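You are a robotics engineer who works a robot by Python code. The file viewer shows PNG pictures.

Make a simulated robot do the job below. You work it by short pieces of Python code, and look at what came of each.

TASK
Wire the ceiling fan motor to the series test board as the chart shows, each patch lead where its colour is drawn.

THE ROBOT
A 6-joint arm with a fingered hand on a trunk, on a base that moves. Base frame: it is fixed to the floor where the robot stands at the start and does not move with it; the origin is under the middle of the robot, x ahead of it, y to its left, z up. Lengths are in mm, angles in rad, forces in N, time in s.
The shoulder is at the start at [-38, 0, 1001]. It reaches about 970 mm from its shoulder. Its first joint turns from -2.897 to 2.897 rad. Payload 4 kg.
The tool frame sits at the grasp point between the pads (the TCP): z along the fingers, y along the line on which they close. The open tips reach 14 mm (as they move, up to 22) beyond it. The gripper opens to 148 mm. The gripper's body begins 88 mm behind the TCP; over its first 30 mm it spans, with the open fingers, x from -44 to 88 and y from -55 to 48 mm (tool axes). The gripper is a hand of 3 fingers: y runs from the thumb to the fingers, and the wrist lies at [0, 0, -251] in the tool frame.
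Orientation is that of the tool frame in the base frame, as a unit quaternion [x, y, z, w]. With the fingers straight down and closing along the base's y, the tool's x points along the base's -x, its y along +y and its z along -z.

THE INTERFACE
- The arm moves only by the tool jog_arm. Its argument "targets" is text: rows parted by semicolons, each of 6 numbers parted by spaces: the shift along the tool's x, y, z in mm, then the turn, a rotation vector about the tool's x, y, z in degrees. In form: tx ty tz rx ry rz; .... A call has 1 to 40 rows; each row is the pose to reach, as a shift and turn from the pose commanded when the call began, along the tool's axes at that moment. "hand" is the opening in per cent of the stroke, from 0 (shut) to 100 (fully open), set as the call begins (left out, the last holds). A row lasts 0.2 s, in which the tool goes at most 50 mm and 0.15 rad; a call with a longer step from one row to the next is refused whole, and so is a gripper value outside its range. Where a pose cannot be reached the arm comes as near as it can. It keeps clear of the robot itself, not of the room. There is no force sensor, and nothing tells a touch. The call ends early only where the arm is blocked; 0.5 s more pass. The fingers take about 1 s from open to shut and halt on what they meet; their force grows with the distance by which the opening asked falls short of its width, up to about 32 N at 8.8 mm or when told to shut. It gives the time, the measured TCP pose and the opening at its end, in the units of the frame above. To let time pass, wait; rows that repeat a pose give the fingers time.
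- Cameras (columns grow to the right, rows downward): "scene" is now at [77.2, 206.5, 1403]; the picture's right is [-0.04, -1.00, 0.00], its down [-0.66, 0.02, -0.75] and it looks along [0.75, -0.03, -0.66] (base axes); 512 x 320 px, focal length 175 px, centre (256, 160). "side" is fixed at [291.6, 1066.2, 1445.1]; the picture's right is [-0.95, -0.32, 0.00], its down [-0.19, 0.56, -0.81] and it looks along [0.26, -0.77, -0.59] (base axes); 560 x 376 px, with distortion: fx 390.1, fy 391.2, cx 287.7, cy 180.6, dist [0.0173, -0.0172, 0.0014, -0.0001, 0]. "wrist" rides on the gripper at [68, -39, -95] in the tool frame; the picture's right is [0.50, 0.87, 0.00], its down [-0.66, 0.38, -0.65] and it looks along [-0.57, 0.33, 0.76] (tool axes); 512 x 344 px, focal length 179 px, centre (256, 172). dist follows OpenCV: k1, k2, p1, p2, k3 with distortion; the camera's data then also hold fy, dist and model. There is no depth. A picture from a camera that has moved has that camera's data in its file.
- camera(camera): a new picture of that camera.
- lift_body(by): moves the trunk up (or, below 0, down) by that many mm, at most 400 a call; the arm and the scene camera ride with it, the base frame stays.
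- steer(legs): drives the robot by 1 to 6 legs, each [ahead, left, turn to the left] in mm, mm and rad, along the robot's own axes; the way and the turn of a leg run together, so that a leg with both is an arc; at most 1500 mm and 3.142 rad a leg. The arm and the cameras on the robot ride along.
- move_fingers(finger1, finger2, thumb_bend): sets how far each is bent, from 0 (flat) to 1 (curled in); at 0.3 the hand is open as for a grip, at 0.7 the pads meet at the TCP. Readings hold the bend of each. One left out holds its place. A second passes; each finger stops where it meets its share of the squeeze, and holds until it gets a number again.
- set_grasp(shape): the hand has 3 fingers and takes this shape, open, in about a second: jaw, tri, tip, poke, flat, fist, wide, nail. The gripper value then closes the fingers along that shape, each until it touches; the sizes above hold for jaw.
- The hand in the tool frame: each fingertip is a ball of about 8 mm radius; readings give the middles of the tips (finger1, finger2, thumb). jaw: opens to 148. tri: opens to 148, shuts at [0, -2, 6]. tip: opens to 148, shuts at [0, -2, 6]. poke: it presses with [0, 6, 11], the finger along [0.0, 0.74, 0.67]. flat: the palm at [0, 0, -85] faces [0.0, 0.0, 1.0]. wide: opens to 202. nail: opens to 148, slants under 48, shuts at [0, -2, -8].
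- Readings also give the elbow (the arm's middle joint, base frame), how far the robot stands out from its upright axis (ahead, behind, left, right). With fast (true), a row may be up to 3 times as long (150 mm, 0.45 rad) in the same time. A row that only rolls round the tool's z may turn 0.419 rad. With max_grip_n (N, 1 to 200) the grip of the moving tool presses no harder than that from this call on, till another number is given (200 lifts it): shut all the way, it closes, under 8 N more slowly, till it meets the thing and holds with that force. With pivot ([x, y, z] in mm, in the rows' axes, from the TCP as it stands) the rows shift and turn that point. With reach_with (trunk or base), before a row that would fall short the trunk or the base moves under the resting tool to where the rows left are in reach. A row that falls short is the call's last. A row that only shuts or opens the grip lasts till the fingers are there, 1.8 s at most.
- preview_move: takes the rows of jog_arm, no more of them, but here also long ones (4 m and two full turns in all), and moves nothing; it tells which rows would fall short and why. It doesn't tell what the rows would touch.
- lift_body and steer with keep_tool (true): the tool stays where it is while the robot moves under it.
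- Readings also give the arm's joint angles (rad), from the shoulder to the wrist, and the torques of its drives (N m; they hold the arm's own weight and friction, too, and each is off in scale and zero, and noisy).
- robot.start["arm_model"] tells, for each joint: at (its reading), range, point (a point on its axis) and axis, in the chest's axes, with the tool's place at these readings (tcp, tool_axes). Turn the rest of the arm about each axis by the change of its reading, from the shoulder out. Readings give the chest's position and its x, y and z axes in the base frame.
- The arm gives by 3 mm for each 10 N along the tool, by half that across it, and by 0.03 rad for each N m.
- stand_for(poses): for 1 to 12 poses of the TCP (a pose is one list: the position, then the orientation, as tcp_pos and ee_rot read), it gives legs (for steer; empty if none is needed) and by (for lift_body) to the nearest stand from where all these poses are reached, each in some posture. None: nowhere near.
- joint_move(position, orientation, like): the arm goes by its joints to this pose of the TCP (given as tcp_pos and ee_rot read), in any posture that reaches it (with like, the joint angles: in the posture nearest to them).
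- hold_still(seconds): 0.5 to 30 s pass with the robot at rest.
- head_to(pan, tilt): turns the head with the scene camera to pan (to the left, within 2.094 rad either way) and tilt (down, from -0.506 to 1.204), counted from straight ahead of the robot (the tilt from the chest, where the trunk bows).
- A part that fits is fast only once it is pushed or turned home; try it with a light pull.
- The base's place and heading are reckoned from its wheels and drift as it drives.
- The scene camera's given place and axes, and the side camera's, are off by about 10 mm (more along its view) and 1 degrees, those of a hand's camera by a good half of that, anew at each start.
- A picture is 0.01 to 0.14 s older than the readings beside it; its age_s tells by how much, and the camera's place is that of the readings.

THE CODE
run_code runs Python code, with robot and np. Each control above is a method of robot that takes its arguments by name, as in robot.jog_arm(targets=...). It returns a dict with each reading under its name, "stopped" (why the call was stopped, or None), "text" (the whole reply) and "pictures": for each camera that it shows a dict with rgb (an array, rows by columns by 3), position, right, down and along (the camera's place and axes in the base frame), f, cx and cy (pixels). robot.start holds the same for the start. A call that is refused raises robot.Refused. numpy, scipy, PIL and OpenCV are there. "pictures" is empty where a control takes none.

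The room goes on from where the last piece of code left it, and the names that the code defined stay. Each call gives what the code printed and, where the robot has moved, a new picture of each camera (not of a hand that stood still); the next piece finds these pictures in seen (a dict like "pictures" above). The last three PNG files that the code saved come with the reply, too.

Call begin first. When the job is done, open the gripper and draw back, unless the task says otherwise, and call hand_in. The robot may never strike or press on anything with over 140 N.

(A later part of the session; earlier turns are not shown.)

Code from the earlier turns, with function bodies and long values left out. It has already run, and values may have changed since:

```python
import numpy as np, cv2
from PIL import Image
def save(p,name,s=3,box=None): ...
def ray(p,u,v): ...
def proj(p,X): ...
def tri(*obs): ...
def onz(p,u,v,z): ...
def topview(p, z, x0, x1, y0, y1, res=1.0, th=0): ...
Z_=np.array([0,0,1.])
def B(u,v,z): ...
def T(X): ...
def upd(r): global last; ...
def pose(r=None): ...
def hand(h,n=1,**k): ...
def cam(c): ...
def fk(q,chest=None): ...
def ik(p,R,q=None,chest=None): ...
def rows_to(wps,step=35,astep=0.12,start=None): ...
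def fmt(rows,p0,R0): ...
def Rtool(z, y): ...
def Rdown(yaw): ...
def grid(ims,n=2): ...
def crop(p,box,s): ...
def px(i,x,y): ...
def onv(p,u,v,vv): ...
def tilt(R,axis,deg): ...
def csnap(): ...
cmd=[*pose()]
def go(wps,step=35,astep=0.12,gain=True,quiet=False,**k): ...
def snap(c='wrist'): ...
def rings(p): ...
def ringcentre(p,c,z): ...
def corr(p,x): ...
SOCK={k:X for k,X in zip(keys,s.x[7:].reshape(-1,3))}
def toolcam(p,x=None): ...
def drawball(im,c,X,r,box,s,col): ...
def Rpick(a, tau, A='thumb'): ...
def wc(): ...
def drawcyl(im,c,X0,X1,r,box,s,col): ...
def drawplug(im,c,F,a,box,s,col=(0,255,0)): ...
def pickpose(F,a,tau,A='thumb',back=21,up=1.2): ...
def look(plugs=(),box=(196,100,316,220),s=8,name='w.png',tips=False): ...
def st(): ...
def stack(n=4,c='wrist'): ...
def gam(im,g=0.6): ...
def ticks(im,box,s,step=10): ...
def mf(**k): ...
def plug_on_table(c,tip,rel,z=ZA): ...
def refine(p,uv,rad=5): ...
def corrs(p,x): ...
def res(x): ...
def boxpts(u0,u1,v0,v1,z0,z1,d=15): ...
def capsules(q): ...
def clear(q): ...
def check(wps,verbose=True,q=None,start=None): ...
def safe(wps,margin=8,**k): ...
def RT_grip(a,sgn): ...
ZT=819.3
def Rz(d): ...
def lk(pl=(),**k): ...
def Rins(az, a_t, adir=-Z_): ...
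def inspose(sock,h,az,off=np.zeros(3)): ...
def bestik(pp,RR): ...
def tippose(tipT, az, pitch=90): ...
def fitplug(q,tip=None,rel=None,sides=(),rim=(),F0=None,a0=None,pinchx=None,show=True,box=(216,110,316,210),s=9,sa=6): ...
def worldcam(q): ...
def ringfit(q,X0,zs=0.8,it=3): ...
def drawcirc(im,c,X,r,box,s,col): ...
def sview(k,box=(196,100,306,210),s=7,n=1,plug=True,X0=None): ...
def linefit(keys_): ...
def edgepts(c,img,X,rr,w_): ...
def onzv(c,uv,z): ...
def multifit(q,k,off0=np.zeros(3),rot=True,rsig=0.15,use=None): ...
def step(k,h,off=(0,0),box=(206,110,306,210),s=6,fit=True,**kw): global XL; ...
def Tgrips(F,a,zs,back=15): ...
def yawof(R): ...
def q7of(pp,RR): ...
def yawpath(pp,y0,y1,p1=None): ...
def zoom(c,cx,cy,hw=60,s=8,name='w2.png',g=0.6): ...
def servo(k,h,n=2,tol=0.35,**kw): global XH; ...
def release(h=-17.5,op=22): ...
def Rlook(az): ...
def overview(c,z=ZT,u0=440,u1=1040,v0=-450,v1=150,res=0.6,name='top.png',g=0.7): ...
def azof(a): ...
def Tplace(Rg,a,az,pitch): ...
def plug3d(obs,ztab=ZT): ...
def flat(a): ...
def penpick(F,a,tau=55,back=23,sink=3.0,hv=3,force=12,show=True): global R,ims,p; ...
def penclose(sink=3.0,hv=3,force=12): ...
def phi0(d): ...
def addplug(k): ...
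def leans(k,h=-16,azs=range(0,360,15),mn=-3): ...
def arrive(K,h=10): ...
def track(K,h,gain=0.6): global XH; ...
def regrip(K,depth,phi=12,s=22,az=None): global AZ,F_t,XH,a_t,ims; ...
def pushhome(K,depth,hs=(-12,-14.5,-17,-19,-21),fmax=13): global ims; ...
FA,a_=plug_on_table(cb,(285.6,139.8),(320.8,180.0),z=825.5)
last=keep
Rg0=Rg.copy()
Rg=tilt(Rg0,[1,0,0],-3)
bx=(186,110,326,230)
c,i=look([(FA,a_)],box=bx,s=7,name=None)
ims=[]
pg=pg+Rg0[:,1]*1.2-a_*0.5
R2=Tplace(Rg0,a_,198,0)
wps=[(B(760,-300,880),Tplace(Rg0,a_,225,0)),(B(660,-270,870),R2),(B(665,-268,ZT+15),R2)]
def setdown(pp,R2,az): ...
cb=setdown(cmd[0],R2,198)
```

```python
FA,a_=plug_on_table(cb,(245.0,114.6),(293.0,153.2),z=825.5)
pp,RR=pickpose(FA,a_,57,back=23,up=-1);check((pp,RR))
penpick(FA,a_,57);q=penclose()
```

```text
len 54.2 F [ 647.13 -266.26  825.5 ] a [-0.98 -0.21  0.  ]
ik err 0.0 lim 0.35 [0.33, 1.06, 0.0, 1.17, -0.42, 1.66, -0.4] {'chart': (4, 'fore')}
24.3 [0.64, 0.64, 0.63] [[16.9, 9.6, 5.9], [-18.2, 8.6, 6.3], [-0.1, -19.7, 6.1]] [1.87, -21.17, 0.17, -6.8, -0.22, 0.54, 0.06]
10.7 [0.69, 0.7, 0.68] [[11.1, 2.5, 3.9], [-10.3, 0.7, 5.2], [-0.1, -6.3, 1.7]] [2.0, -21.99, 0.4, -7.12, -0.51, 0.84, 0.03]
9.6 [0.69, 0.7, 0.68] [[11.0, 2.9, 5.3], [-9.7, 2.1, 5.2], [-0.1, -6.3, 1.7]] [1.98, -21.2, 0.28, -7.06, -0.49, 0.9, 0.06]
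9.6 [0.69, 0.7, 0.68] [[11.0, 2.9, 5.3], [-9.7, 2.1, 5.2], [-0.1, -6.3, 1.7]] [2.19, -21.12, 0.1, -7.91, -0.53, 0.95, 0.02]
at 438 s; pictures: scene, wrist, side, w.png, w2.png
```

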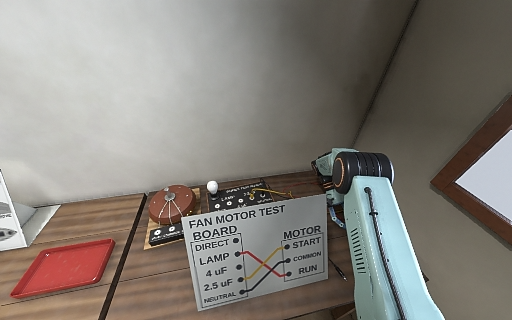

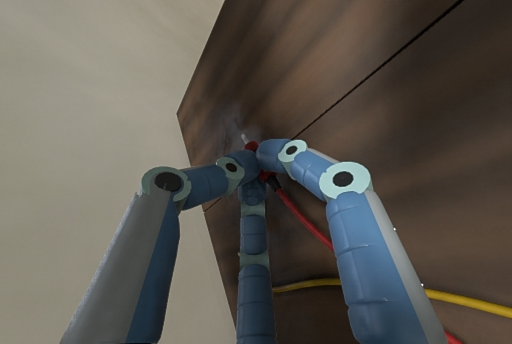

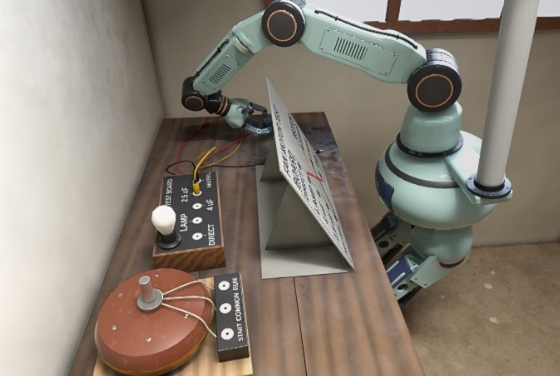

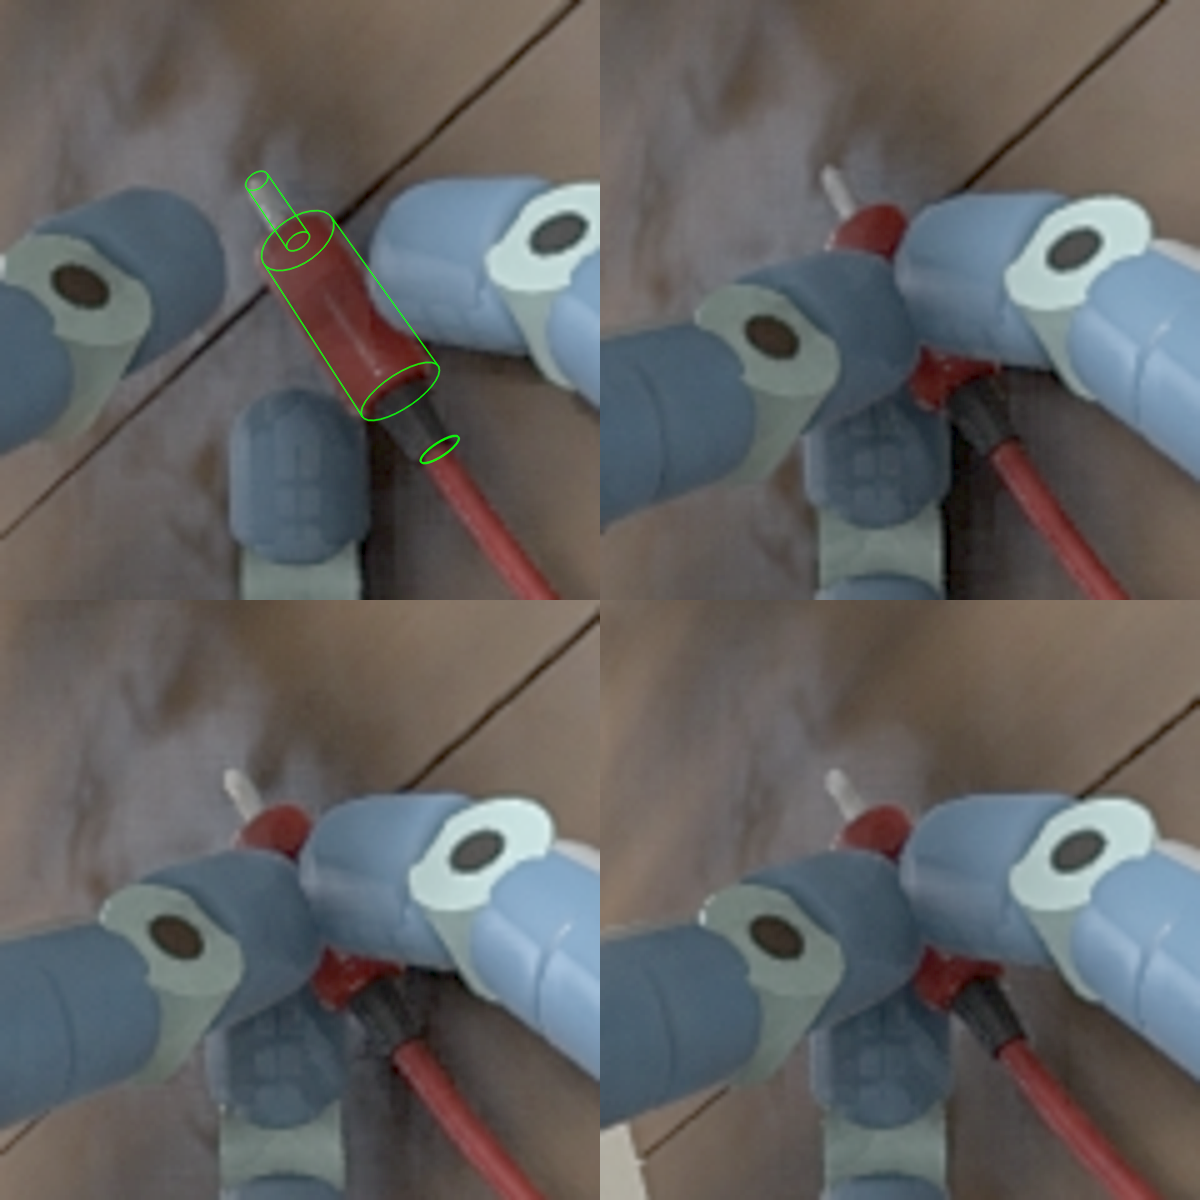

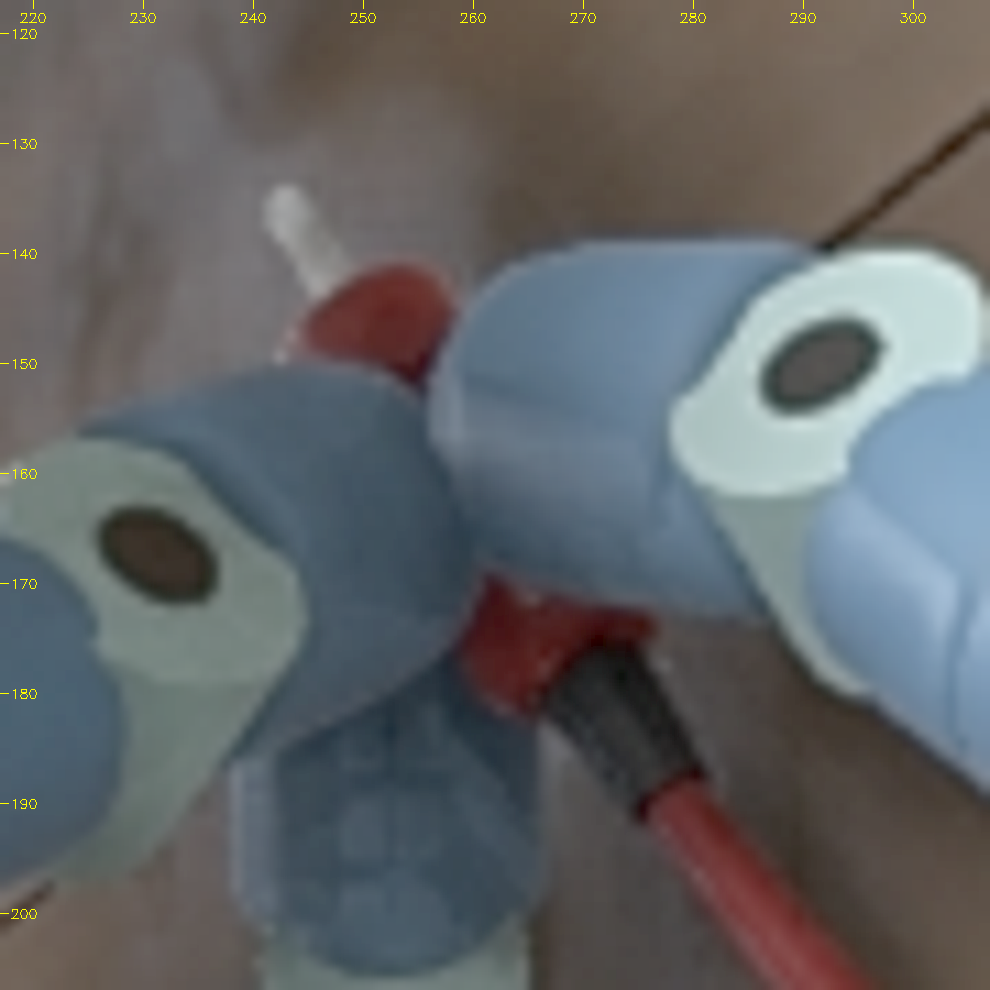

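```python
F_t,a_t=fitplug(q,(242.6,134.8),(278.4,189.3),[(258.8,146.3),(258.8,177.5)],[(244.5,146.2),(249,142),(254,140.8)],F0=np.array([0,-5,27.]),a0=phi0(33),show=False,sa=8)
AZ=245;K='LAMP'
wps=[(cmd[0]+Z_*60,cmd[1].copy()),tippose((760,-260,950),205,45),tippose((900,-150,1000),235,70),tippose((930,40,1005),AZ,90),tippose((905,160,1000),AZ,90),inspose(SOCK[K],95,AZ),inspose(SOCK[K],25,AZ)]
check(wps);safe(wps,step=22,astep=0.08);st()
q,X=arrive(K)
```

```text
F [ 0.38 -4.93 27.22] a [-0.009, -0.537, 0.844] phi 32.5 yaw -0.5 tip [  0.25 -12.44  39.03] sd deg [0.95 0.66] pinch back 22.5 off 5.5 
res [-1.05  0.91 -0.63  0.45 -1.71  0.74 -0.77  0.29  0.37 -0.12  0.07  0.06
  0.05  0.01  0.03]
ik err 0.0 lim 0.26 [-0.15, 0.46, 0.0, 1.77, 0.85, 0.61, -1.67] {'chart': (31, 'fore'), 'bulb': (39, 'f150'), 'plug_uf25': (40, 'f270'), 'backwall': (46, 'f150')}
cmd [846.29 185.94 945.49] read-cmd [-0.51  0.32 -1.59] [ 0.2  -0.28 -0.04] q [-0.15, 0.46, 0.0, 1.78, 0.87, 0.6, -1.68] w 10.3
10.3 [0.69, 0.7, 0.68] [[11.3, 3.0, 3.6], [-10.0, 1.9, 4.3], [0.4, -5.1, 0.6]] [0.36, -16.63, 0.31, -9.2, 0.44, 0.09, 0.08]
cmd [846.29 185.94 930.49] read-cmd [-0.61  1.57 -0.39] [ 0.17 -0.35 -0.18] q [-0.15, 0.48, 0.0, 1.78, 0.9, 0.58, -1.72] w 10.2
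off [ 0.1  -0.42  0.48] rot [-0.02  0.21 -0.07] r 10.16 {'DIRECT': 60, 'LAMP': 60, 'uf4': 59} inl 0.99
at 450 s; pictures: scene, wrist, side, w2.png
```

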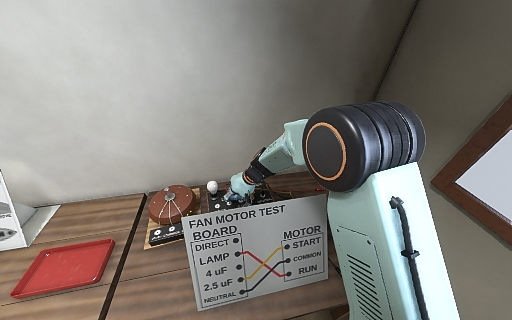

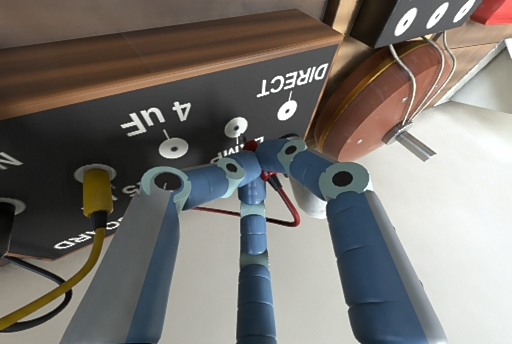

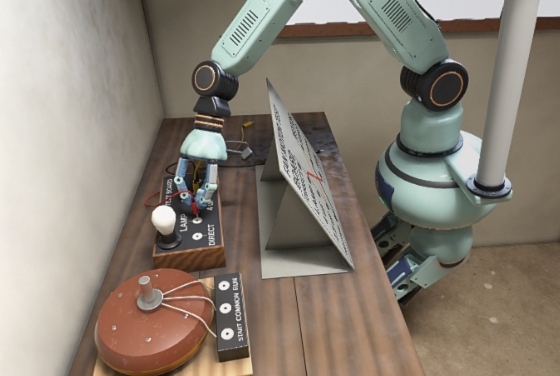

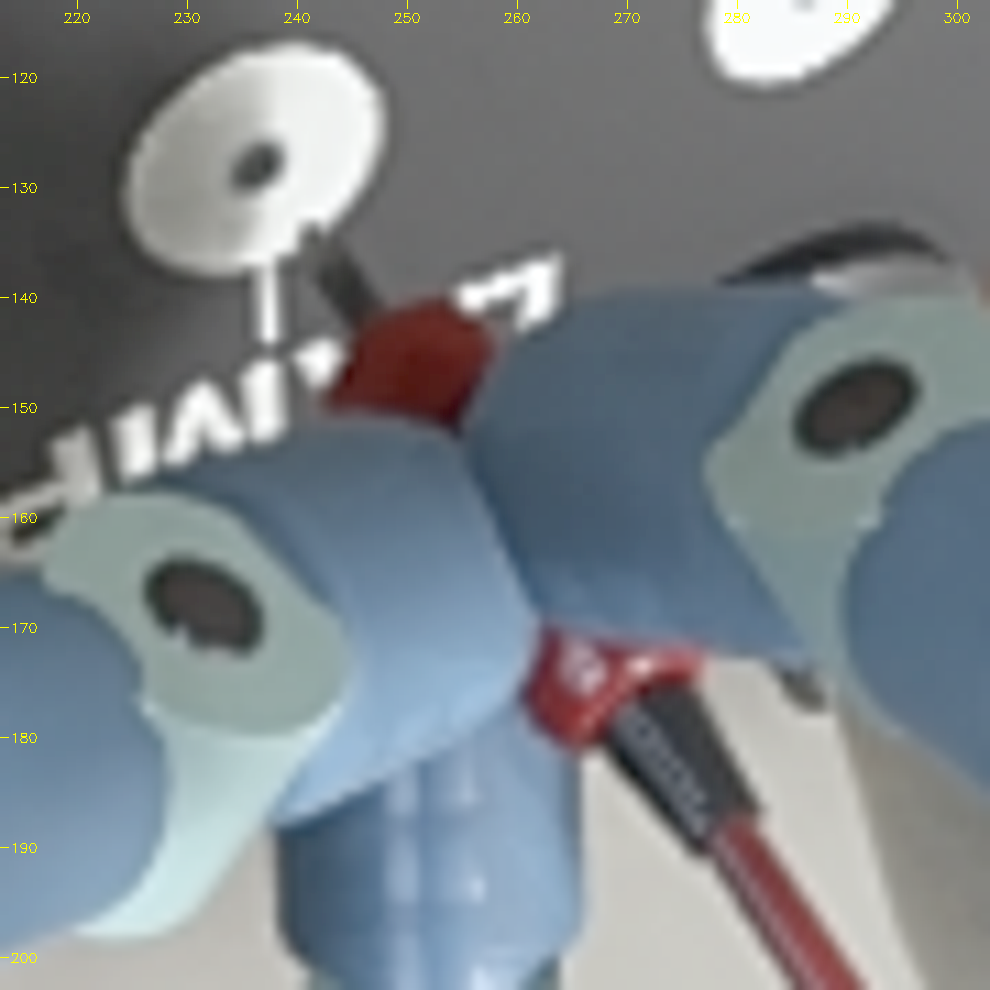

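```python
F_t,a_t=fitplug(q,(241.2,134.2),(279.6,188.7),[(258.3,145),(260.8,176.5)],[(244,146.5),(249,141.2),(253.5,140)],show=False,sa=4)
XH=X.copy(); bx=(216,110,296,200); ims=[]
q=track(K,5);q=track(K,3);q=track(K,1.5)
Image.fromarray(grid(ims,3)).save('w2.png')
```

```text
F [ 0.56 -5.29 27.75] a [0.001, -0.586, 0.81] phi 35.9 yaw 0.1 tip [  0.58 -13.5   39.09] sd deg [1.01 0.67] pinch back 23.0 off 7.5 
res [-0.28  0.22  0.34 -0.63 -1.63 -1.37 -0.91  0.8   0.56 -0.03 -0.87 -0.05
  0.02 -0.05  0.07]
h 5 off [ 0.62  1.39 -0.67] rot [-0.29  0.42  0.  ] r 10.16 {'DIRECT': 60, 'LAMP': 53, 'uf4': 59} inl 0.99
    tip-hole [-0.52 -1.81  6.15] [[11.1, 2.3, 5.2], [-10.9, 2.2, 5.1], [0.5, -4.7, 2.4]] [-17.26, -8.08, 0.32]
h 3 off [ 0.6   1.04 -0.36] rot [-0.31  0.44  0.02] r 10.17 {'DIRECT': 60, 'LAMP': 47, 'uf4': 59} inl 1.00
    tip-hole [-0.19 -0.38  3.15] [[11.1, 2.3, 5.2], [-10.9, 2.2, 5.1], [0.5, -4.7, 2.4]] [-17.3, -8.63, 0.17]
h 1.5 off [0.64 1.2  0.22] rot [-0.31  0.44  0.05] r 10.16 {'DIRECT': 59, 'LAMP': 41, 'uf4': 59} inl 1.00
    tip-hole [-0.11 -0.31  0.98] [[11.1, 2.3, 5.2], [-10.9, 2.2, 5.1], [-0.1, -5.1, 0.3]] [-17.54, -7.91, 0.21]
at 453 s; pictures: scene, wrist, side, w2.png
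```

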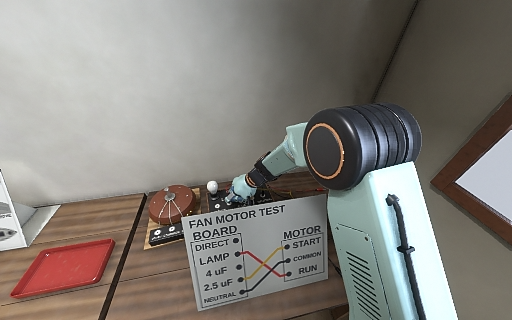

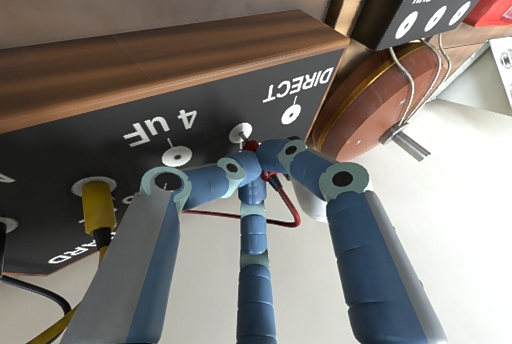

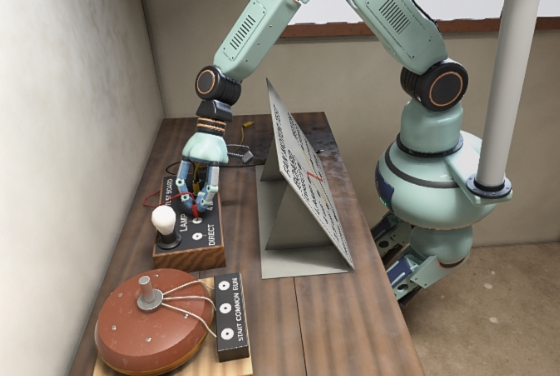

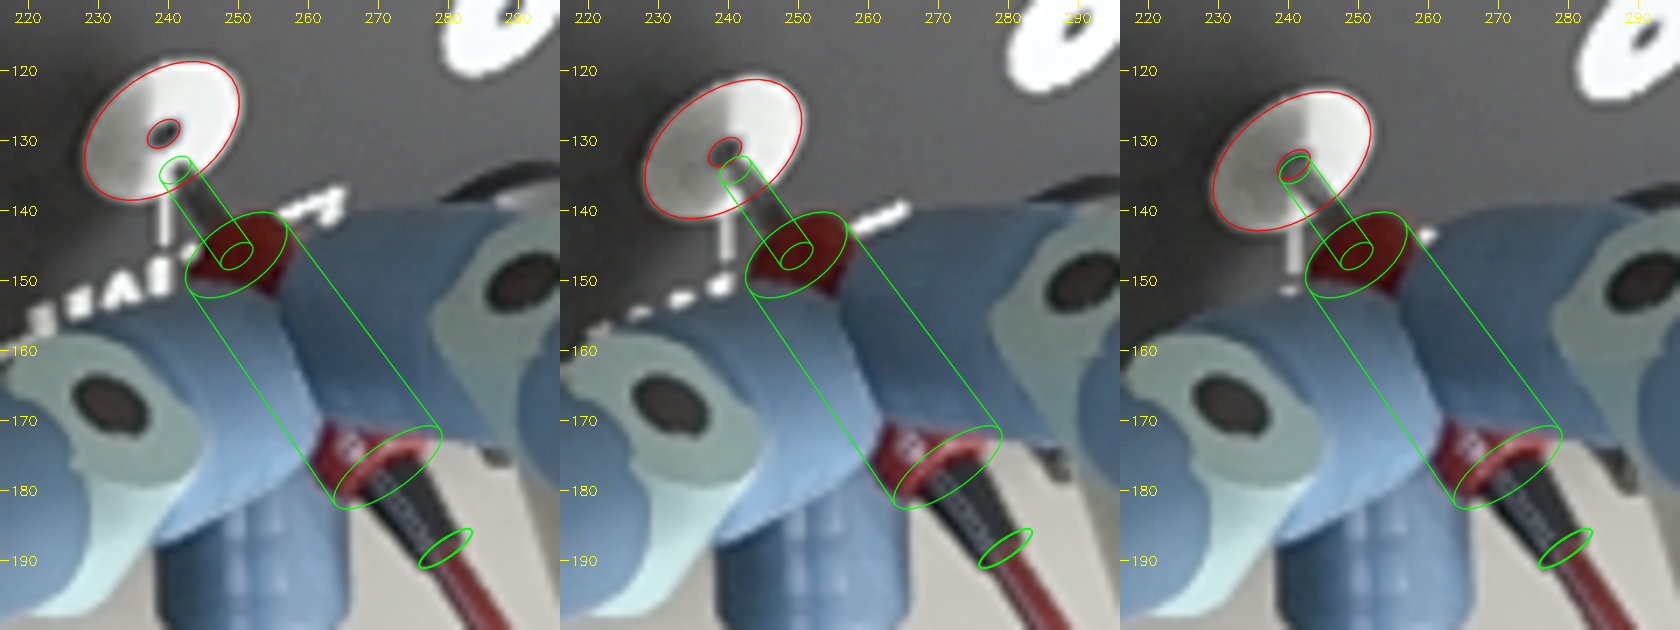

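```python
ims=[]
t0=last['joint torques'][1]
for h in (0,-1.5,-3):
    q=step(K,h,box=bx,s=7)
    if last['joint torques'][1]-t0>2: print('contact');break
Image.fromarray(grid(ims,3)).save('w2.png')
```

```text
h 0 off [-0.31  1.62  0.1 ] rot [-0.33  0.44  0.01] r 10.17 {'DIRECT': 60, 'LAMP': 39, 'uf4': 55} inl 0.98
    tip-hole [ 0.91 -0.54 -0.09] [[11.1, 2.3, 5.2], [-10.9, 2.2, 5.1], [-0.1, -5.1, 0.3]] [-17.82, -8.38, 0.29]
h -1.5 off [ 0.69  1.43 -0.35] rot [-0.3   0.39 -0.02] r 10.16 {'DIRECT': 60, 'LAMP': 37, 'uf4': 50} inl 0.97
    tip-hole [-0.1  -0.35 -1.13] [[11.1, 2.3, 5.2], [-10.9, 2.2, 5.1], [0.3, -4.9, 1.3]] [-17.46, -8.23, 0.26]
h -3 off [0.01 0.39 0.14] rot [-0.2   0.38  0.03] r 10.16 {'DIRECT': 60, 'LAMP': 33, 'uf4': 44} inl 0.96
    tip-hole [ 0.58  0.69 -3.12] [[11.1, 2.3, 5.2], [-10.9, 2.2, 5.1], [0.3, -4.9, 1.3]] [-17.33, -7.3, 0.27]
at 454 s; pictures: scene, wrist, side, w2.png
```

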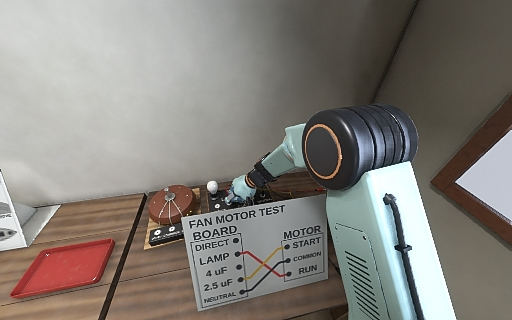

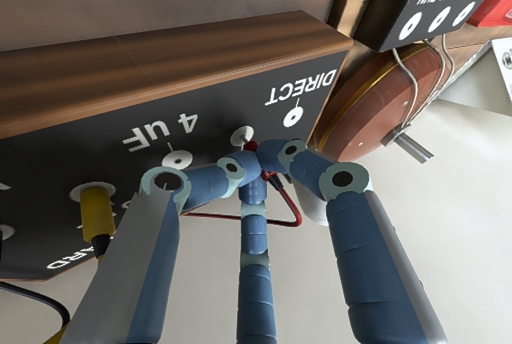

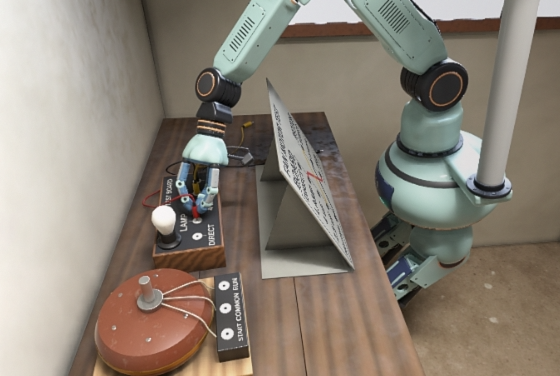

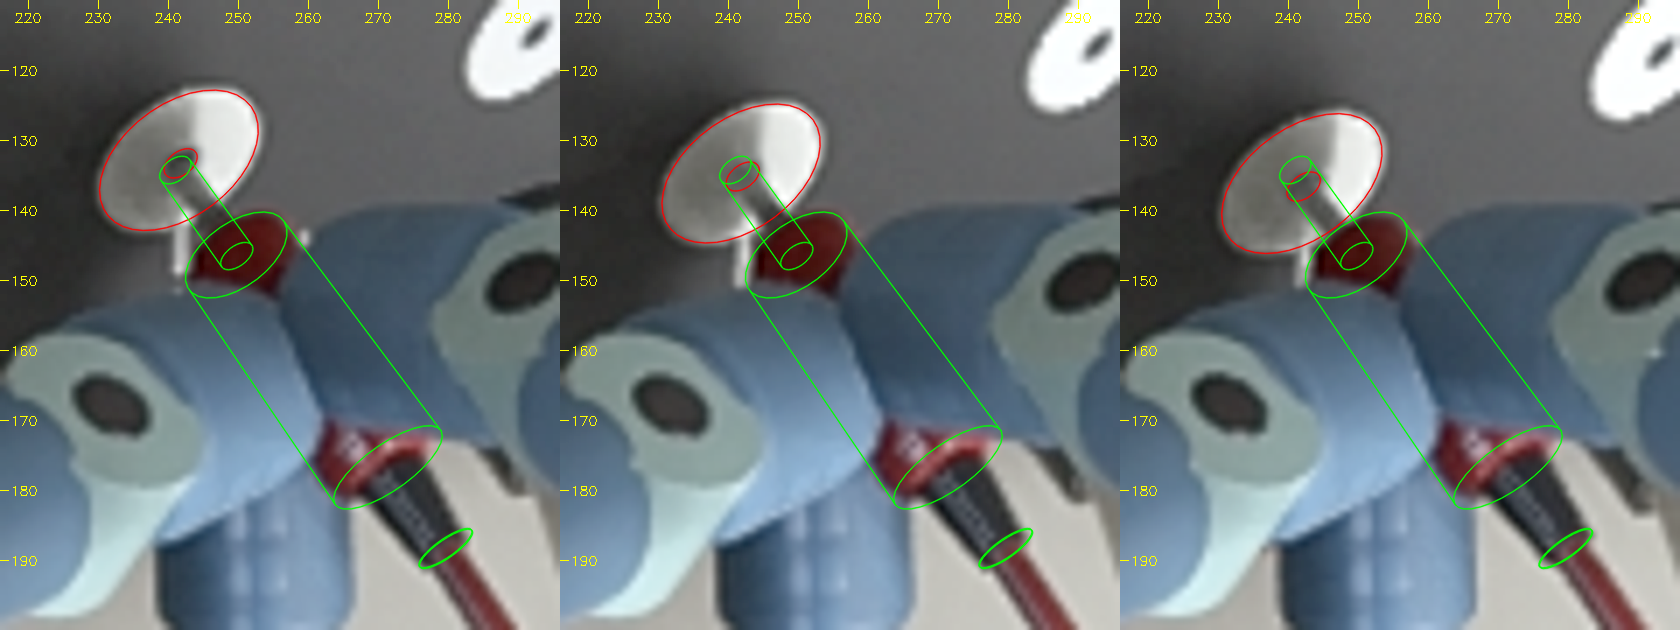

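```python
ims=[]
for h in (-5,-7,-9,-11):
    q=step(K,h,box=bx,s=6)
Image.fromarray(grid(ims,2)).save('w2.png')
```

```text
h -5 off [ 0.02 -0.34 -0.49] rot [-0.21  0.3   0.08] r 10.16 {'DIRECT': 60, 'LAMP': 29, 'uf4': 41} inl 0.97
    tip-hole [ 0.57  1.42 -4.5 ] [[11.1, 2.3, 5.2], [-10.9, 2.2, 5.1], [0.3, -4.9, 1.3]] [-16.61, -7.33, 0.24]
h -7 off [ 0.25  0.72 -1.51] rot [-0.24  0.25  0.03] r 10.15 {'DIRECT': 60, 'LAMP': 30, 'uf4': 41} inl 0.97
    tip-hole [ 0.34  0.36 -5.47] [[11.7, 1.5, 3.9], [-10.1, 1.4, 4.4], [0.2, -5.3, 1.2]] [-15.68, -6.39, 0.06]
h -9 off [ 0.17  0.01 -0.88] rot [-0.22  0.25  0.1 ] r 10.15 {'DIRECT': 60, 'LAMP': 18, 'uf4': 28} inl 0.99
    tip-hole [ 0.43  1.07 -8.11] [[11.7, 1.5, 3.9], [-10.1, 1.4, 4.4], [0.2, -4.4, 0.9]] [-15.93, -6.91, 0.08]
h -11 off [-0.32  0.31 -1.53] rot [-0.13  0.25  0.09] r 10.16 {'DIRECT': 59, 'LAMP': 17, 'uf4': 19} inl 1.00
    tip-hole [ 0.92  0.77 -9.45] [[11.7, 1.5, 3.9], [-10.1, 1.4, 4.4], [0.2, -4.4, 0.9]] [-15.39, -6.05, -0.06]
at 457 s; pictures: scene, wrist, side, w2.png
```

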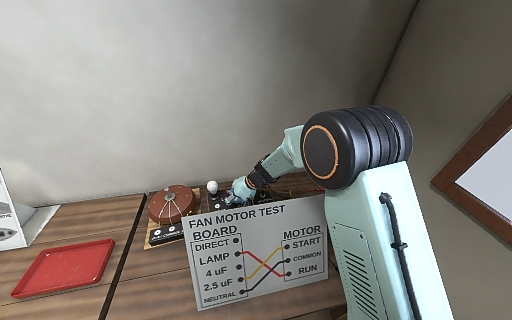

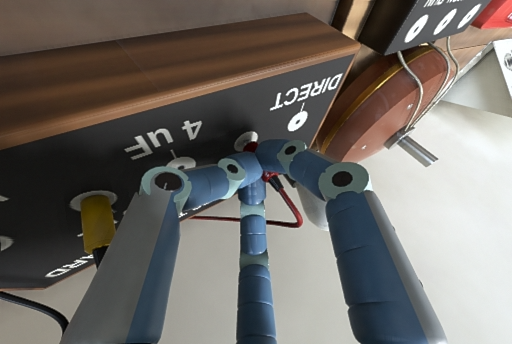

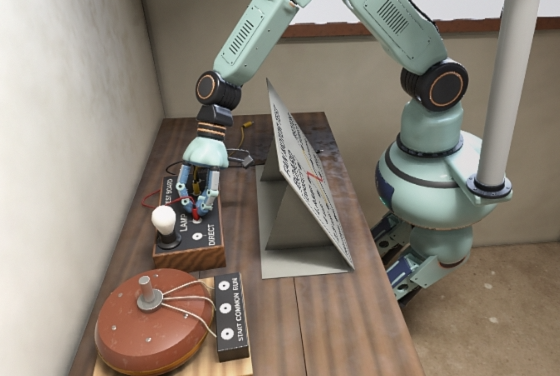

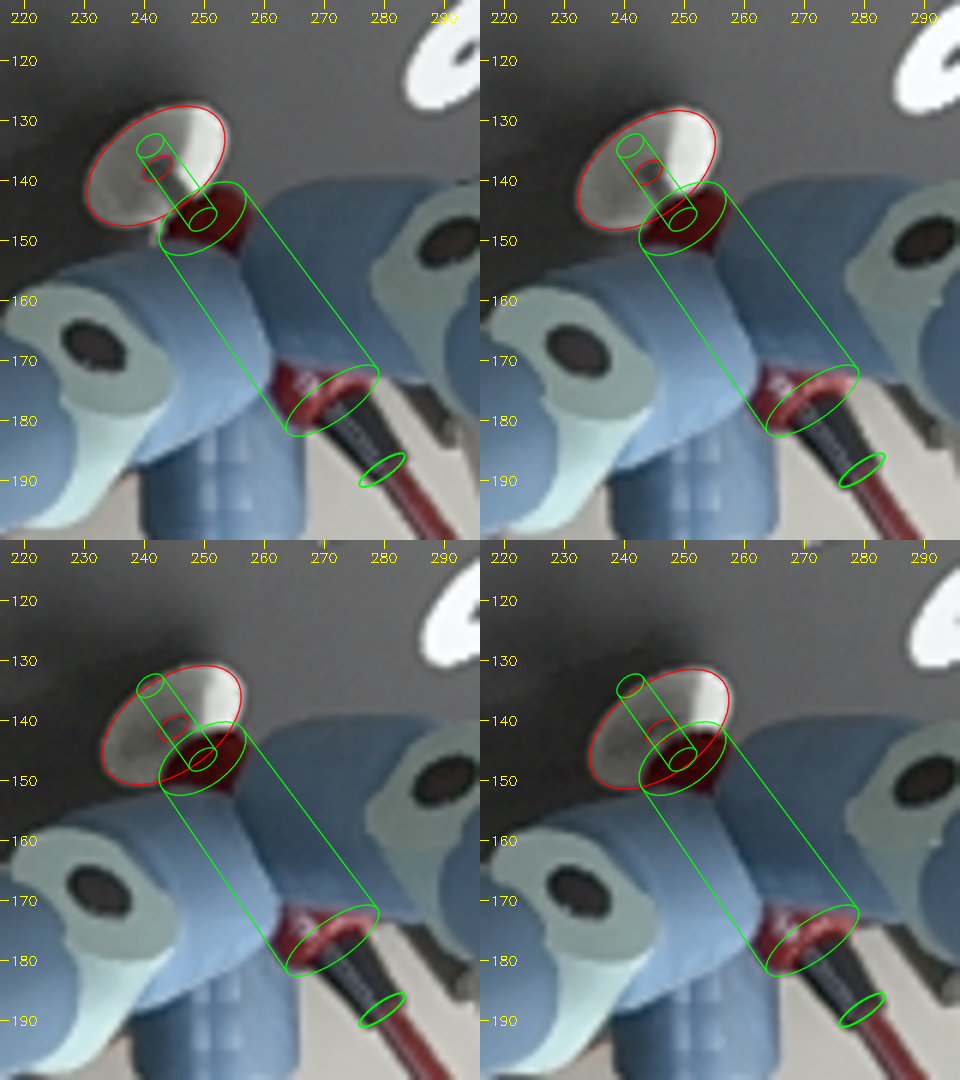

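```python
ims=[]
q=step(K,-12.5,box=bx,s=6)
im0=ims[0]
q=regrip(K,9.5)
Image.fromarray(ims[0]).save('w2.png')
```

```text
h -12.5 off [-0.17  0.45 -2.45] rot [-0.06  0.17  0.01] r 10.14 {'DIRECT': 60, 'LAMP': 17, 'uf4': 18} inl 1.00
    tip-hole [  0.76   0.63 -10.03] [[11.7, 1.5, 3.9], [-10.1, 1.4, 4.4], [0.2, -4.4, 0.9]] [-13.87, -4.93, -0.17]
ik err 0.0 lim 0.81 [-0.29, 0.58, 0.0, 1.54, 0.17, 0.74, -0.98] {'chart': (43, 'wrist'), 'bulb': (27, 'f150'), 'plug_uf25': (32, 'f270')}
h -9.5 off [-0.5  -0.63 -0.29] rot [0.21 0.07 0.2 ] r 10.10 {'DIRECT': 29, 'LAMP': 28, 'uf4': 29, 'uf25': 34, 'NEUTRAL': 33} inl 1.00
    tip-hole [ 1.09  1.71 -8.91] [[19.1, 11.4, 5.5], [-19.3, 11.0, 5.9], [-0.1, -21.7, 6.2]] [-19.07, -9.16, -0.07]
at 462 s; pictures: scene, wrist, side, w2.png
```

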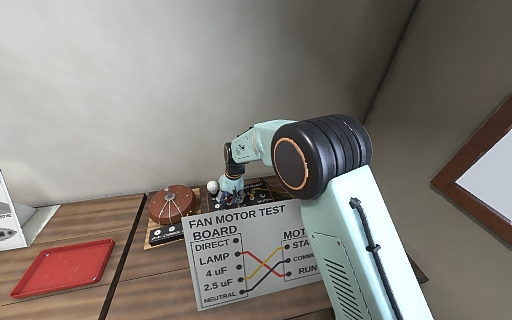

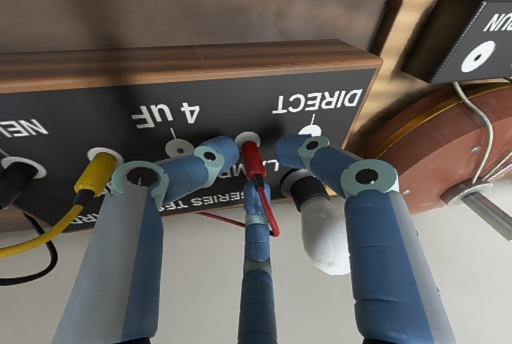

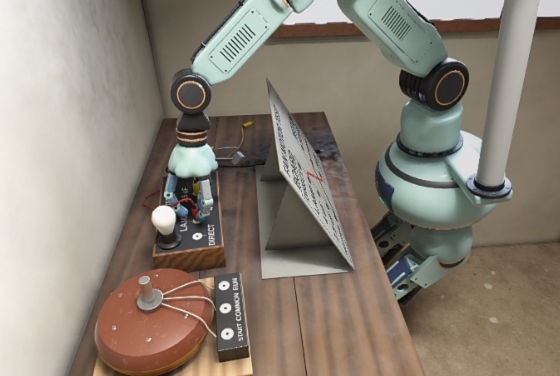

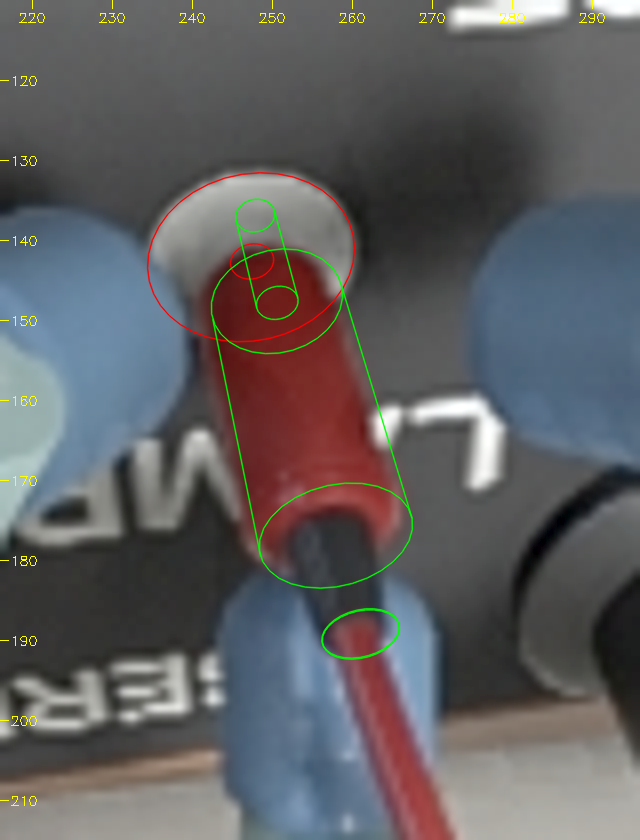

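```python
h=pushhome(K,9.5)
```

```text
h -9.5 off [-1.03 -0.71 -0.26] rot [0.21 0.08 0.19] r 10.11 {'DIRECT': 28, 'LAMP': 25, 'uf4': 25, 'uf25': 32, 'NEUTRAL': 36} inl 1.00
    tip-hole [ 0.86  0.59 -8.94] [[19.1, 11.4, 5.5], [-19.3, 11.0, 5.9], [-0.1, -21.7, 6.2]] [-19.24, -8.96, -0.05]
7.8 [0.68, 0.68, 0.68] [[10.7, 6.3, 6.4], [-10.0, 5.4, 5.3], [0.9, -9.6, 5.9]] [-0.51, -20.2, 0.45, -11.01, 0.72, -0.47, 0.04]
h -9.5 off [-0.3   0.36  0.33] rot [0.08 0.25 0.22] r 10.14 {'DIRECT': 58, 'LAMP': 21, 'uf4': 59, 'uf25': 36, 'NEUTRAL': 40} inl 0.98
    tip-hole [ 0.13 -0.47 -9.53] [[10.7, 6.3, 6.4], [-10.0, 5.4, 5.3], [0.9, -9.6, 5.9]] [-20.39, -10.94, -0.48]
h -12 off [-0.27  0.53 -1.68] rot [0.08 0.21 0.2 ] r 10.14 {'DIRECT': 56, 'LAMP': 23, 'uf4': 59, 'uf25': 38, 'NEUTRAL': 40} inl 0.98
    tip-hole [  0.1   -0.65 -10.02] [[10.7, 6.3, 6.4], [-10.0, 5.4, 5.3], [-0.1, -10.5, 4.6]] [-17.63, -8.31, -0.28]
   force ~3 N
h -14.5 off [-0.37  0.5  -3.98] rot [0.16 0.18 0.2 ] r 10.13 {'DIRECT': 57, 'LAMP': 19, 'uf4': 59, 'uf25': 36, 'NEUTRAL': 38} inl 0.98
    tip-hole [  0.2   -0.61 -10.22] [[10.7, 6.3, 6.4], [-10.0, 5.4, 5.3], [-0.1, -10.5, 4.6]] [-16.01, -8.1, -0.23]
   force ~5 N
h -17 off [-0.42  0.43 -5.84] rot [0.15 0.19 0.2 ] r 10.14 {'DIRECT': 54, 'LAMP': 20, 'uf4': 59, 'uf25': 35, 'NEUTRAL': 36} inl 0.98
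    tip-hole [  0.25  -0.55 -10.86] [[10.3, 6.5, 4.9], [-10.0, 5.4, 5.3], [-0.1, -10.5, 4.6]] [-14.71, -6.3, -0.33]
   force ~8 N
h -19 off [-0.38  0.55 -6.65] rot [0.16 0.18 0.17] r 10.13 {'DIRECT': 52, 'LAMP': 20, 'uf4': 56, 'uf25': 38, 'NEUTRAL': 36} inl 0.99
    tip-hole [  0.21  -0.67 -12.05] [[10.3, 6.5, 4.9], [-10.0, 5.4, 5.3], [-0.1, -10.5, 4.6]] [-13.58, -5.32, -0.26]
   force ~9 N
h -21 off [-0.11  0.86 -5.14] rot [0.17 0.19 0.22] r 10.12 {'DIRECT': 49, 'uf4': 36, 'uf25': 32, 'NEUTRAL': 33} inl 0.98
    tip-hole [ -0.06  -0.97 -15.56] [[10.3, 6.5, 4.9], [-9.8, 7.1, 4.3], [-0.1, -10.5, 4.6]] [-14.44, -6.9, -0.3]
   force ~8 N
at 472 s; pictures: scene, wrist, side, w2.png
```

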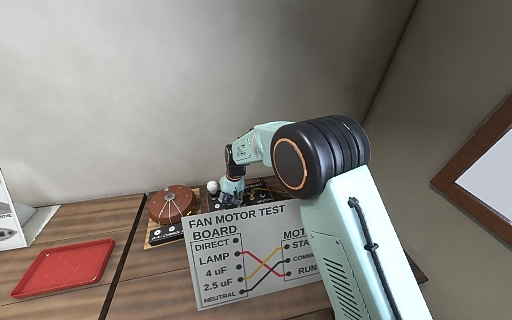

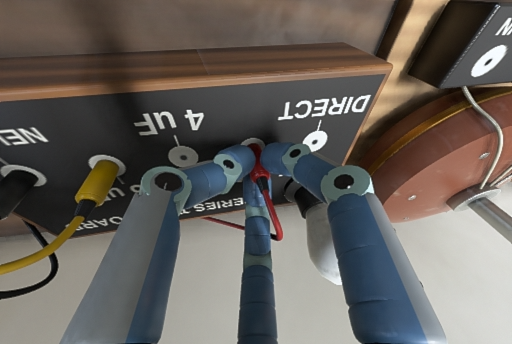

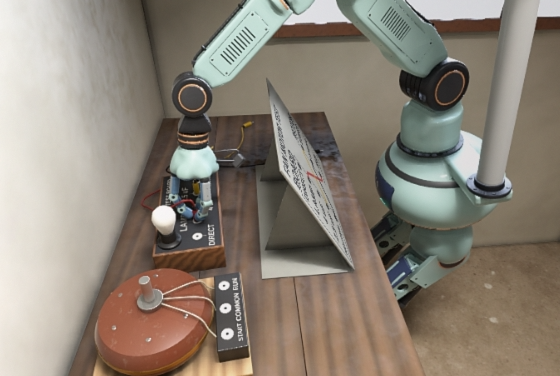

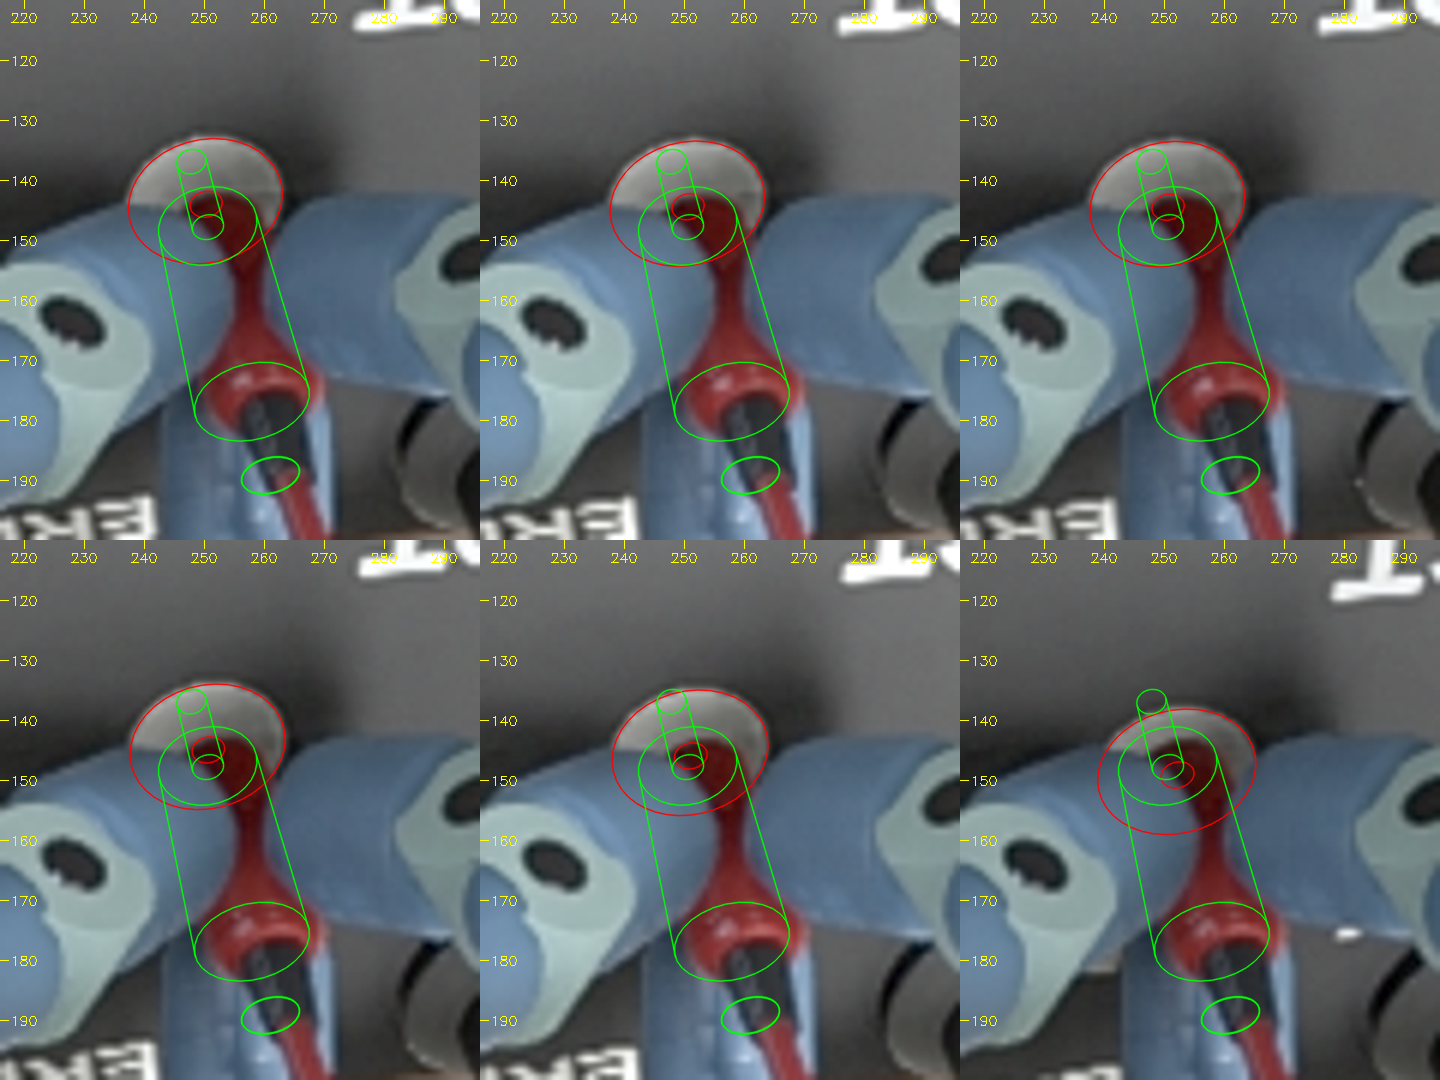

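```python
ims=[]
for h in (-23,-25): q=step(K,h,box=bx,s=6)
Image.fromarray(grid(ims,2)).save('w2.png')
```

```text
h -23 off [-0.34  1.75  2.37] rot [ 0.    0.02 -0.01] r 10.10 {'uf4': 14} inl 0.94
    tip-hole [  0.17  -1.87 -25.07] [[10.6, 7.3, 4.8], [-9.8, 7.1, 4.3], [-0.1, -10.5, 4.6]] [-13.51, -5.14, -0.33]
h -25 off [-1.56  1.38  1.06] rot [-0.  0. -0.] r 10.10 {'uf4': 13} inl 0.96
    tip-hole [  1.39  -1.5  -25.76] [[10.6, 7.3, 4.8], [-9.8, 7.1, 4.3], [-0.1, -10.5, 4.6]] [-11.53, -4.08, -0.55]
at 474 s; pictures: scene, wrist, side, w2.png
```

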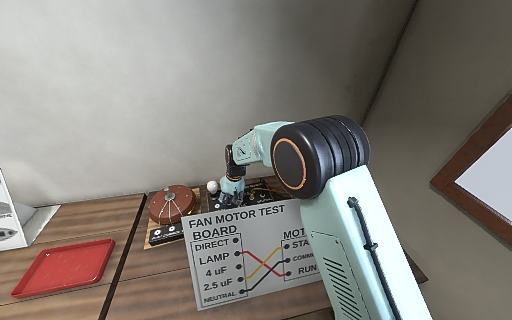

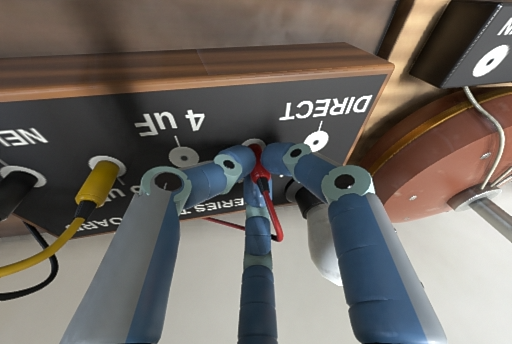

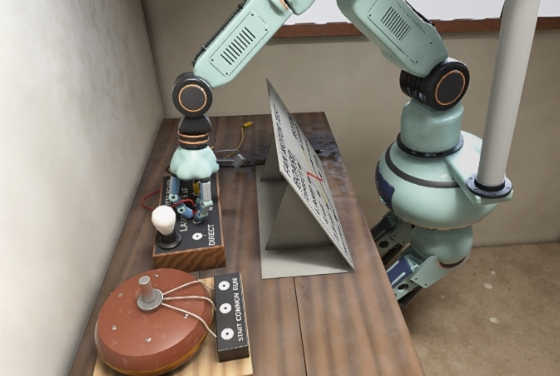

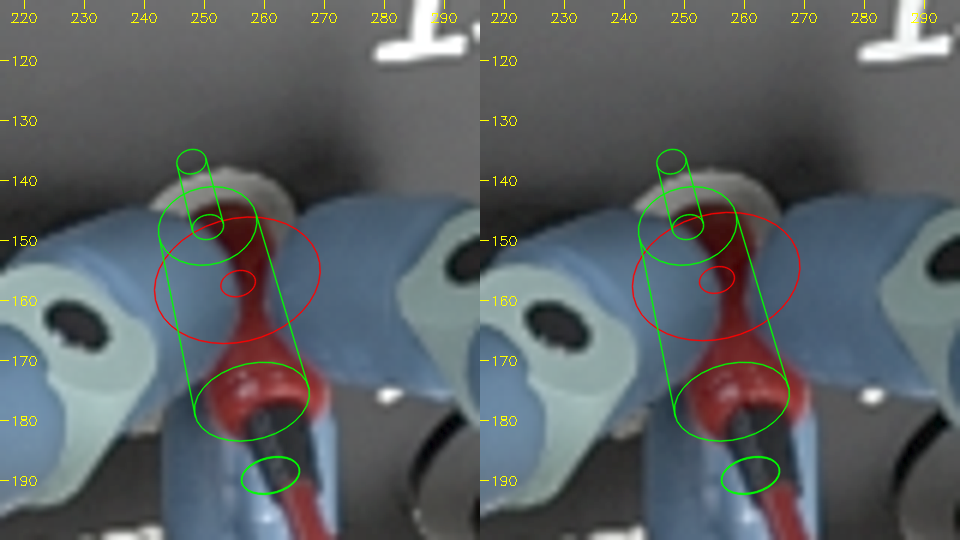

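```python
release(-16.5);addplug('LAMP')
q=stack(2);zoom(q,240,170,110,5)
print(T(cmd[0]))
```

```text
cmd [838.9  171.45 986.49] read-cmd [-0.57 -1.03  0.71] [0.24 0.11 0.01] q [-0.26, 0.44, 0.0, 1.56, 0.17, 0.87, -1.0] w 33.1
[838.83 171.32 986.57]
at 479 s; pictures: scene, wrist, side, w2.png
```

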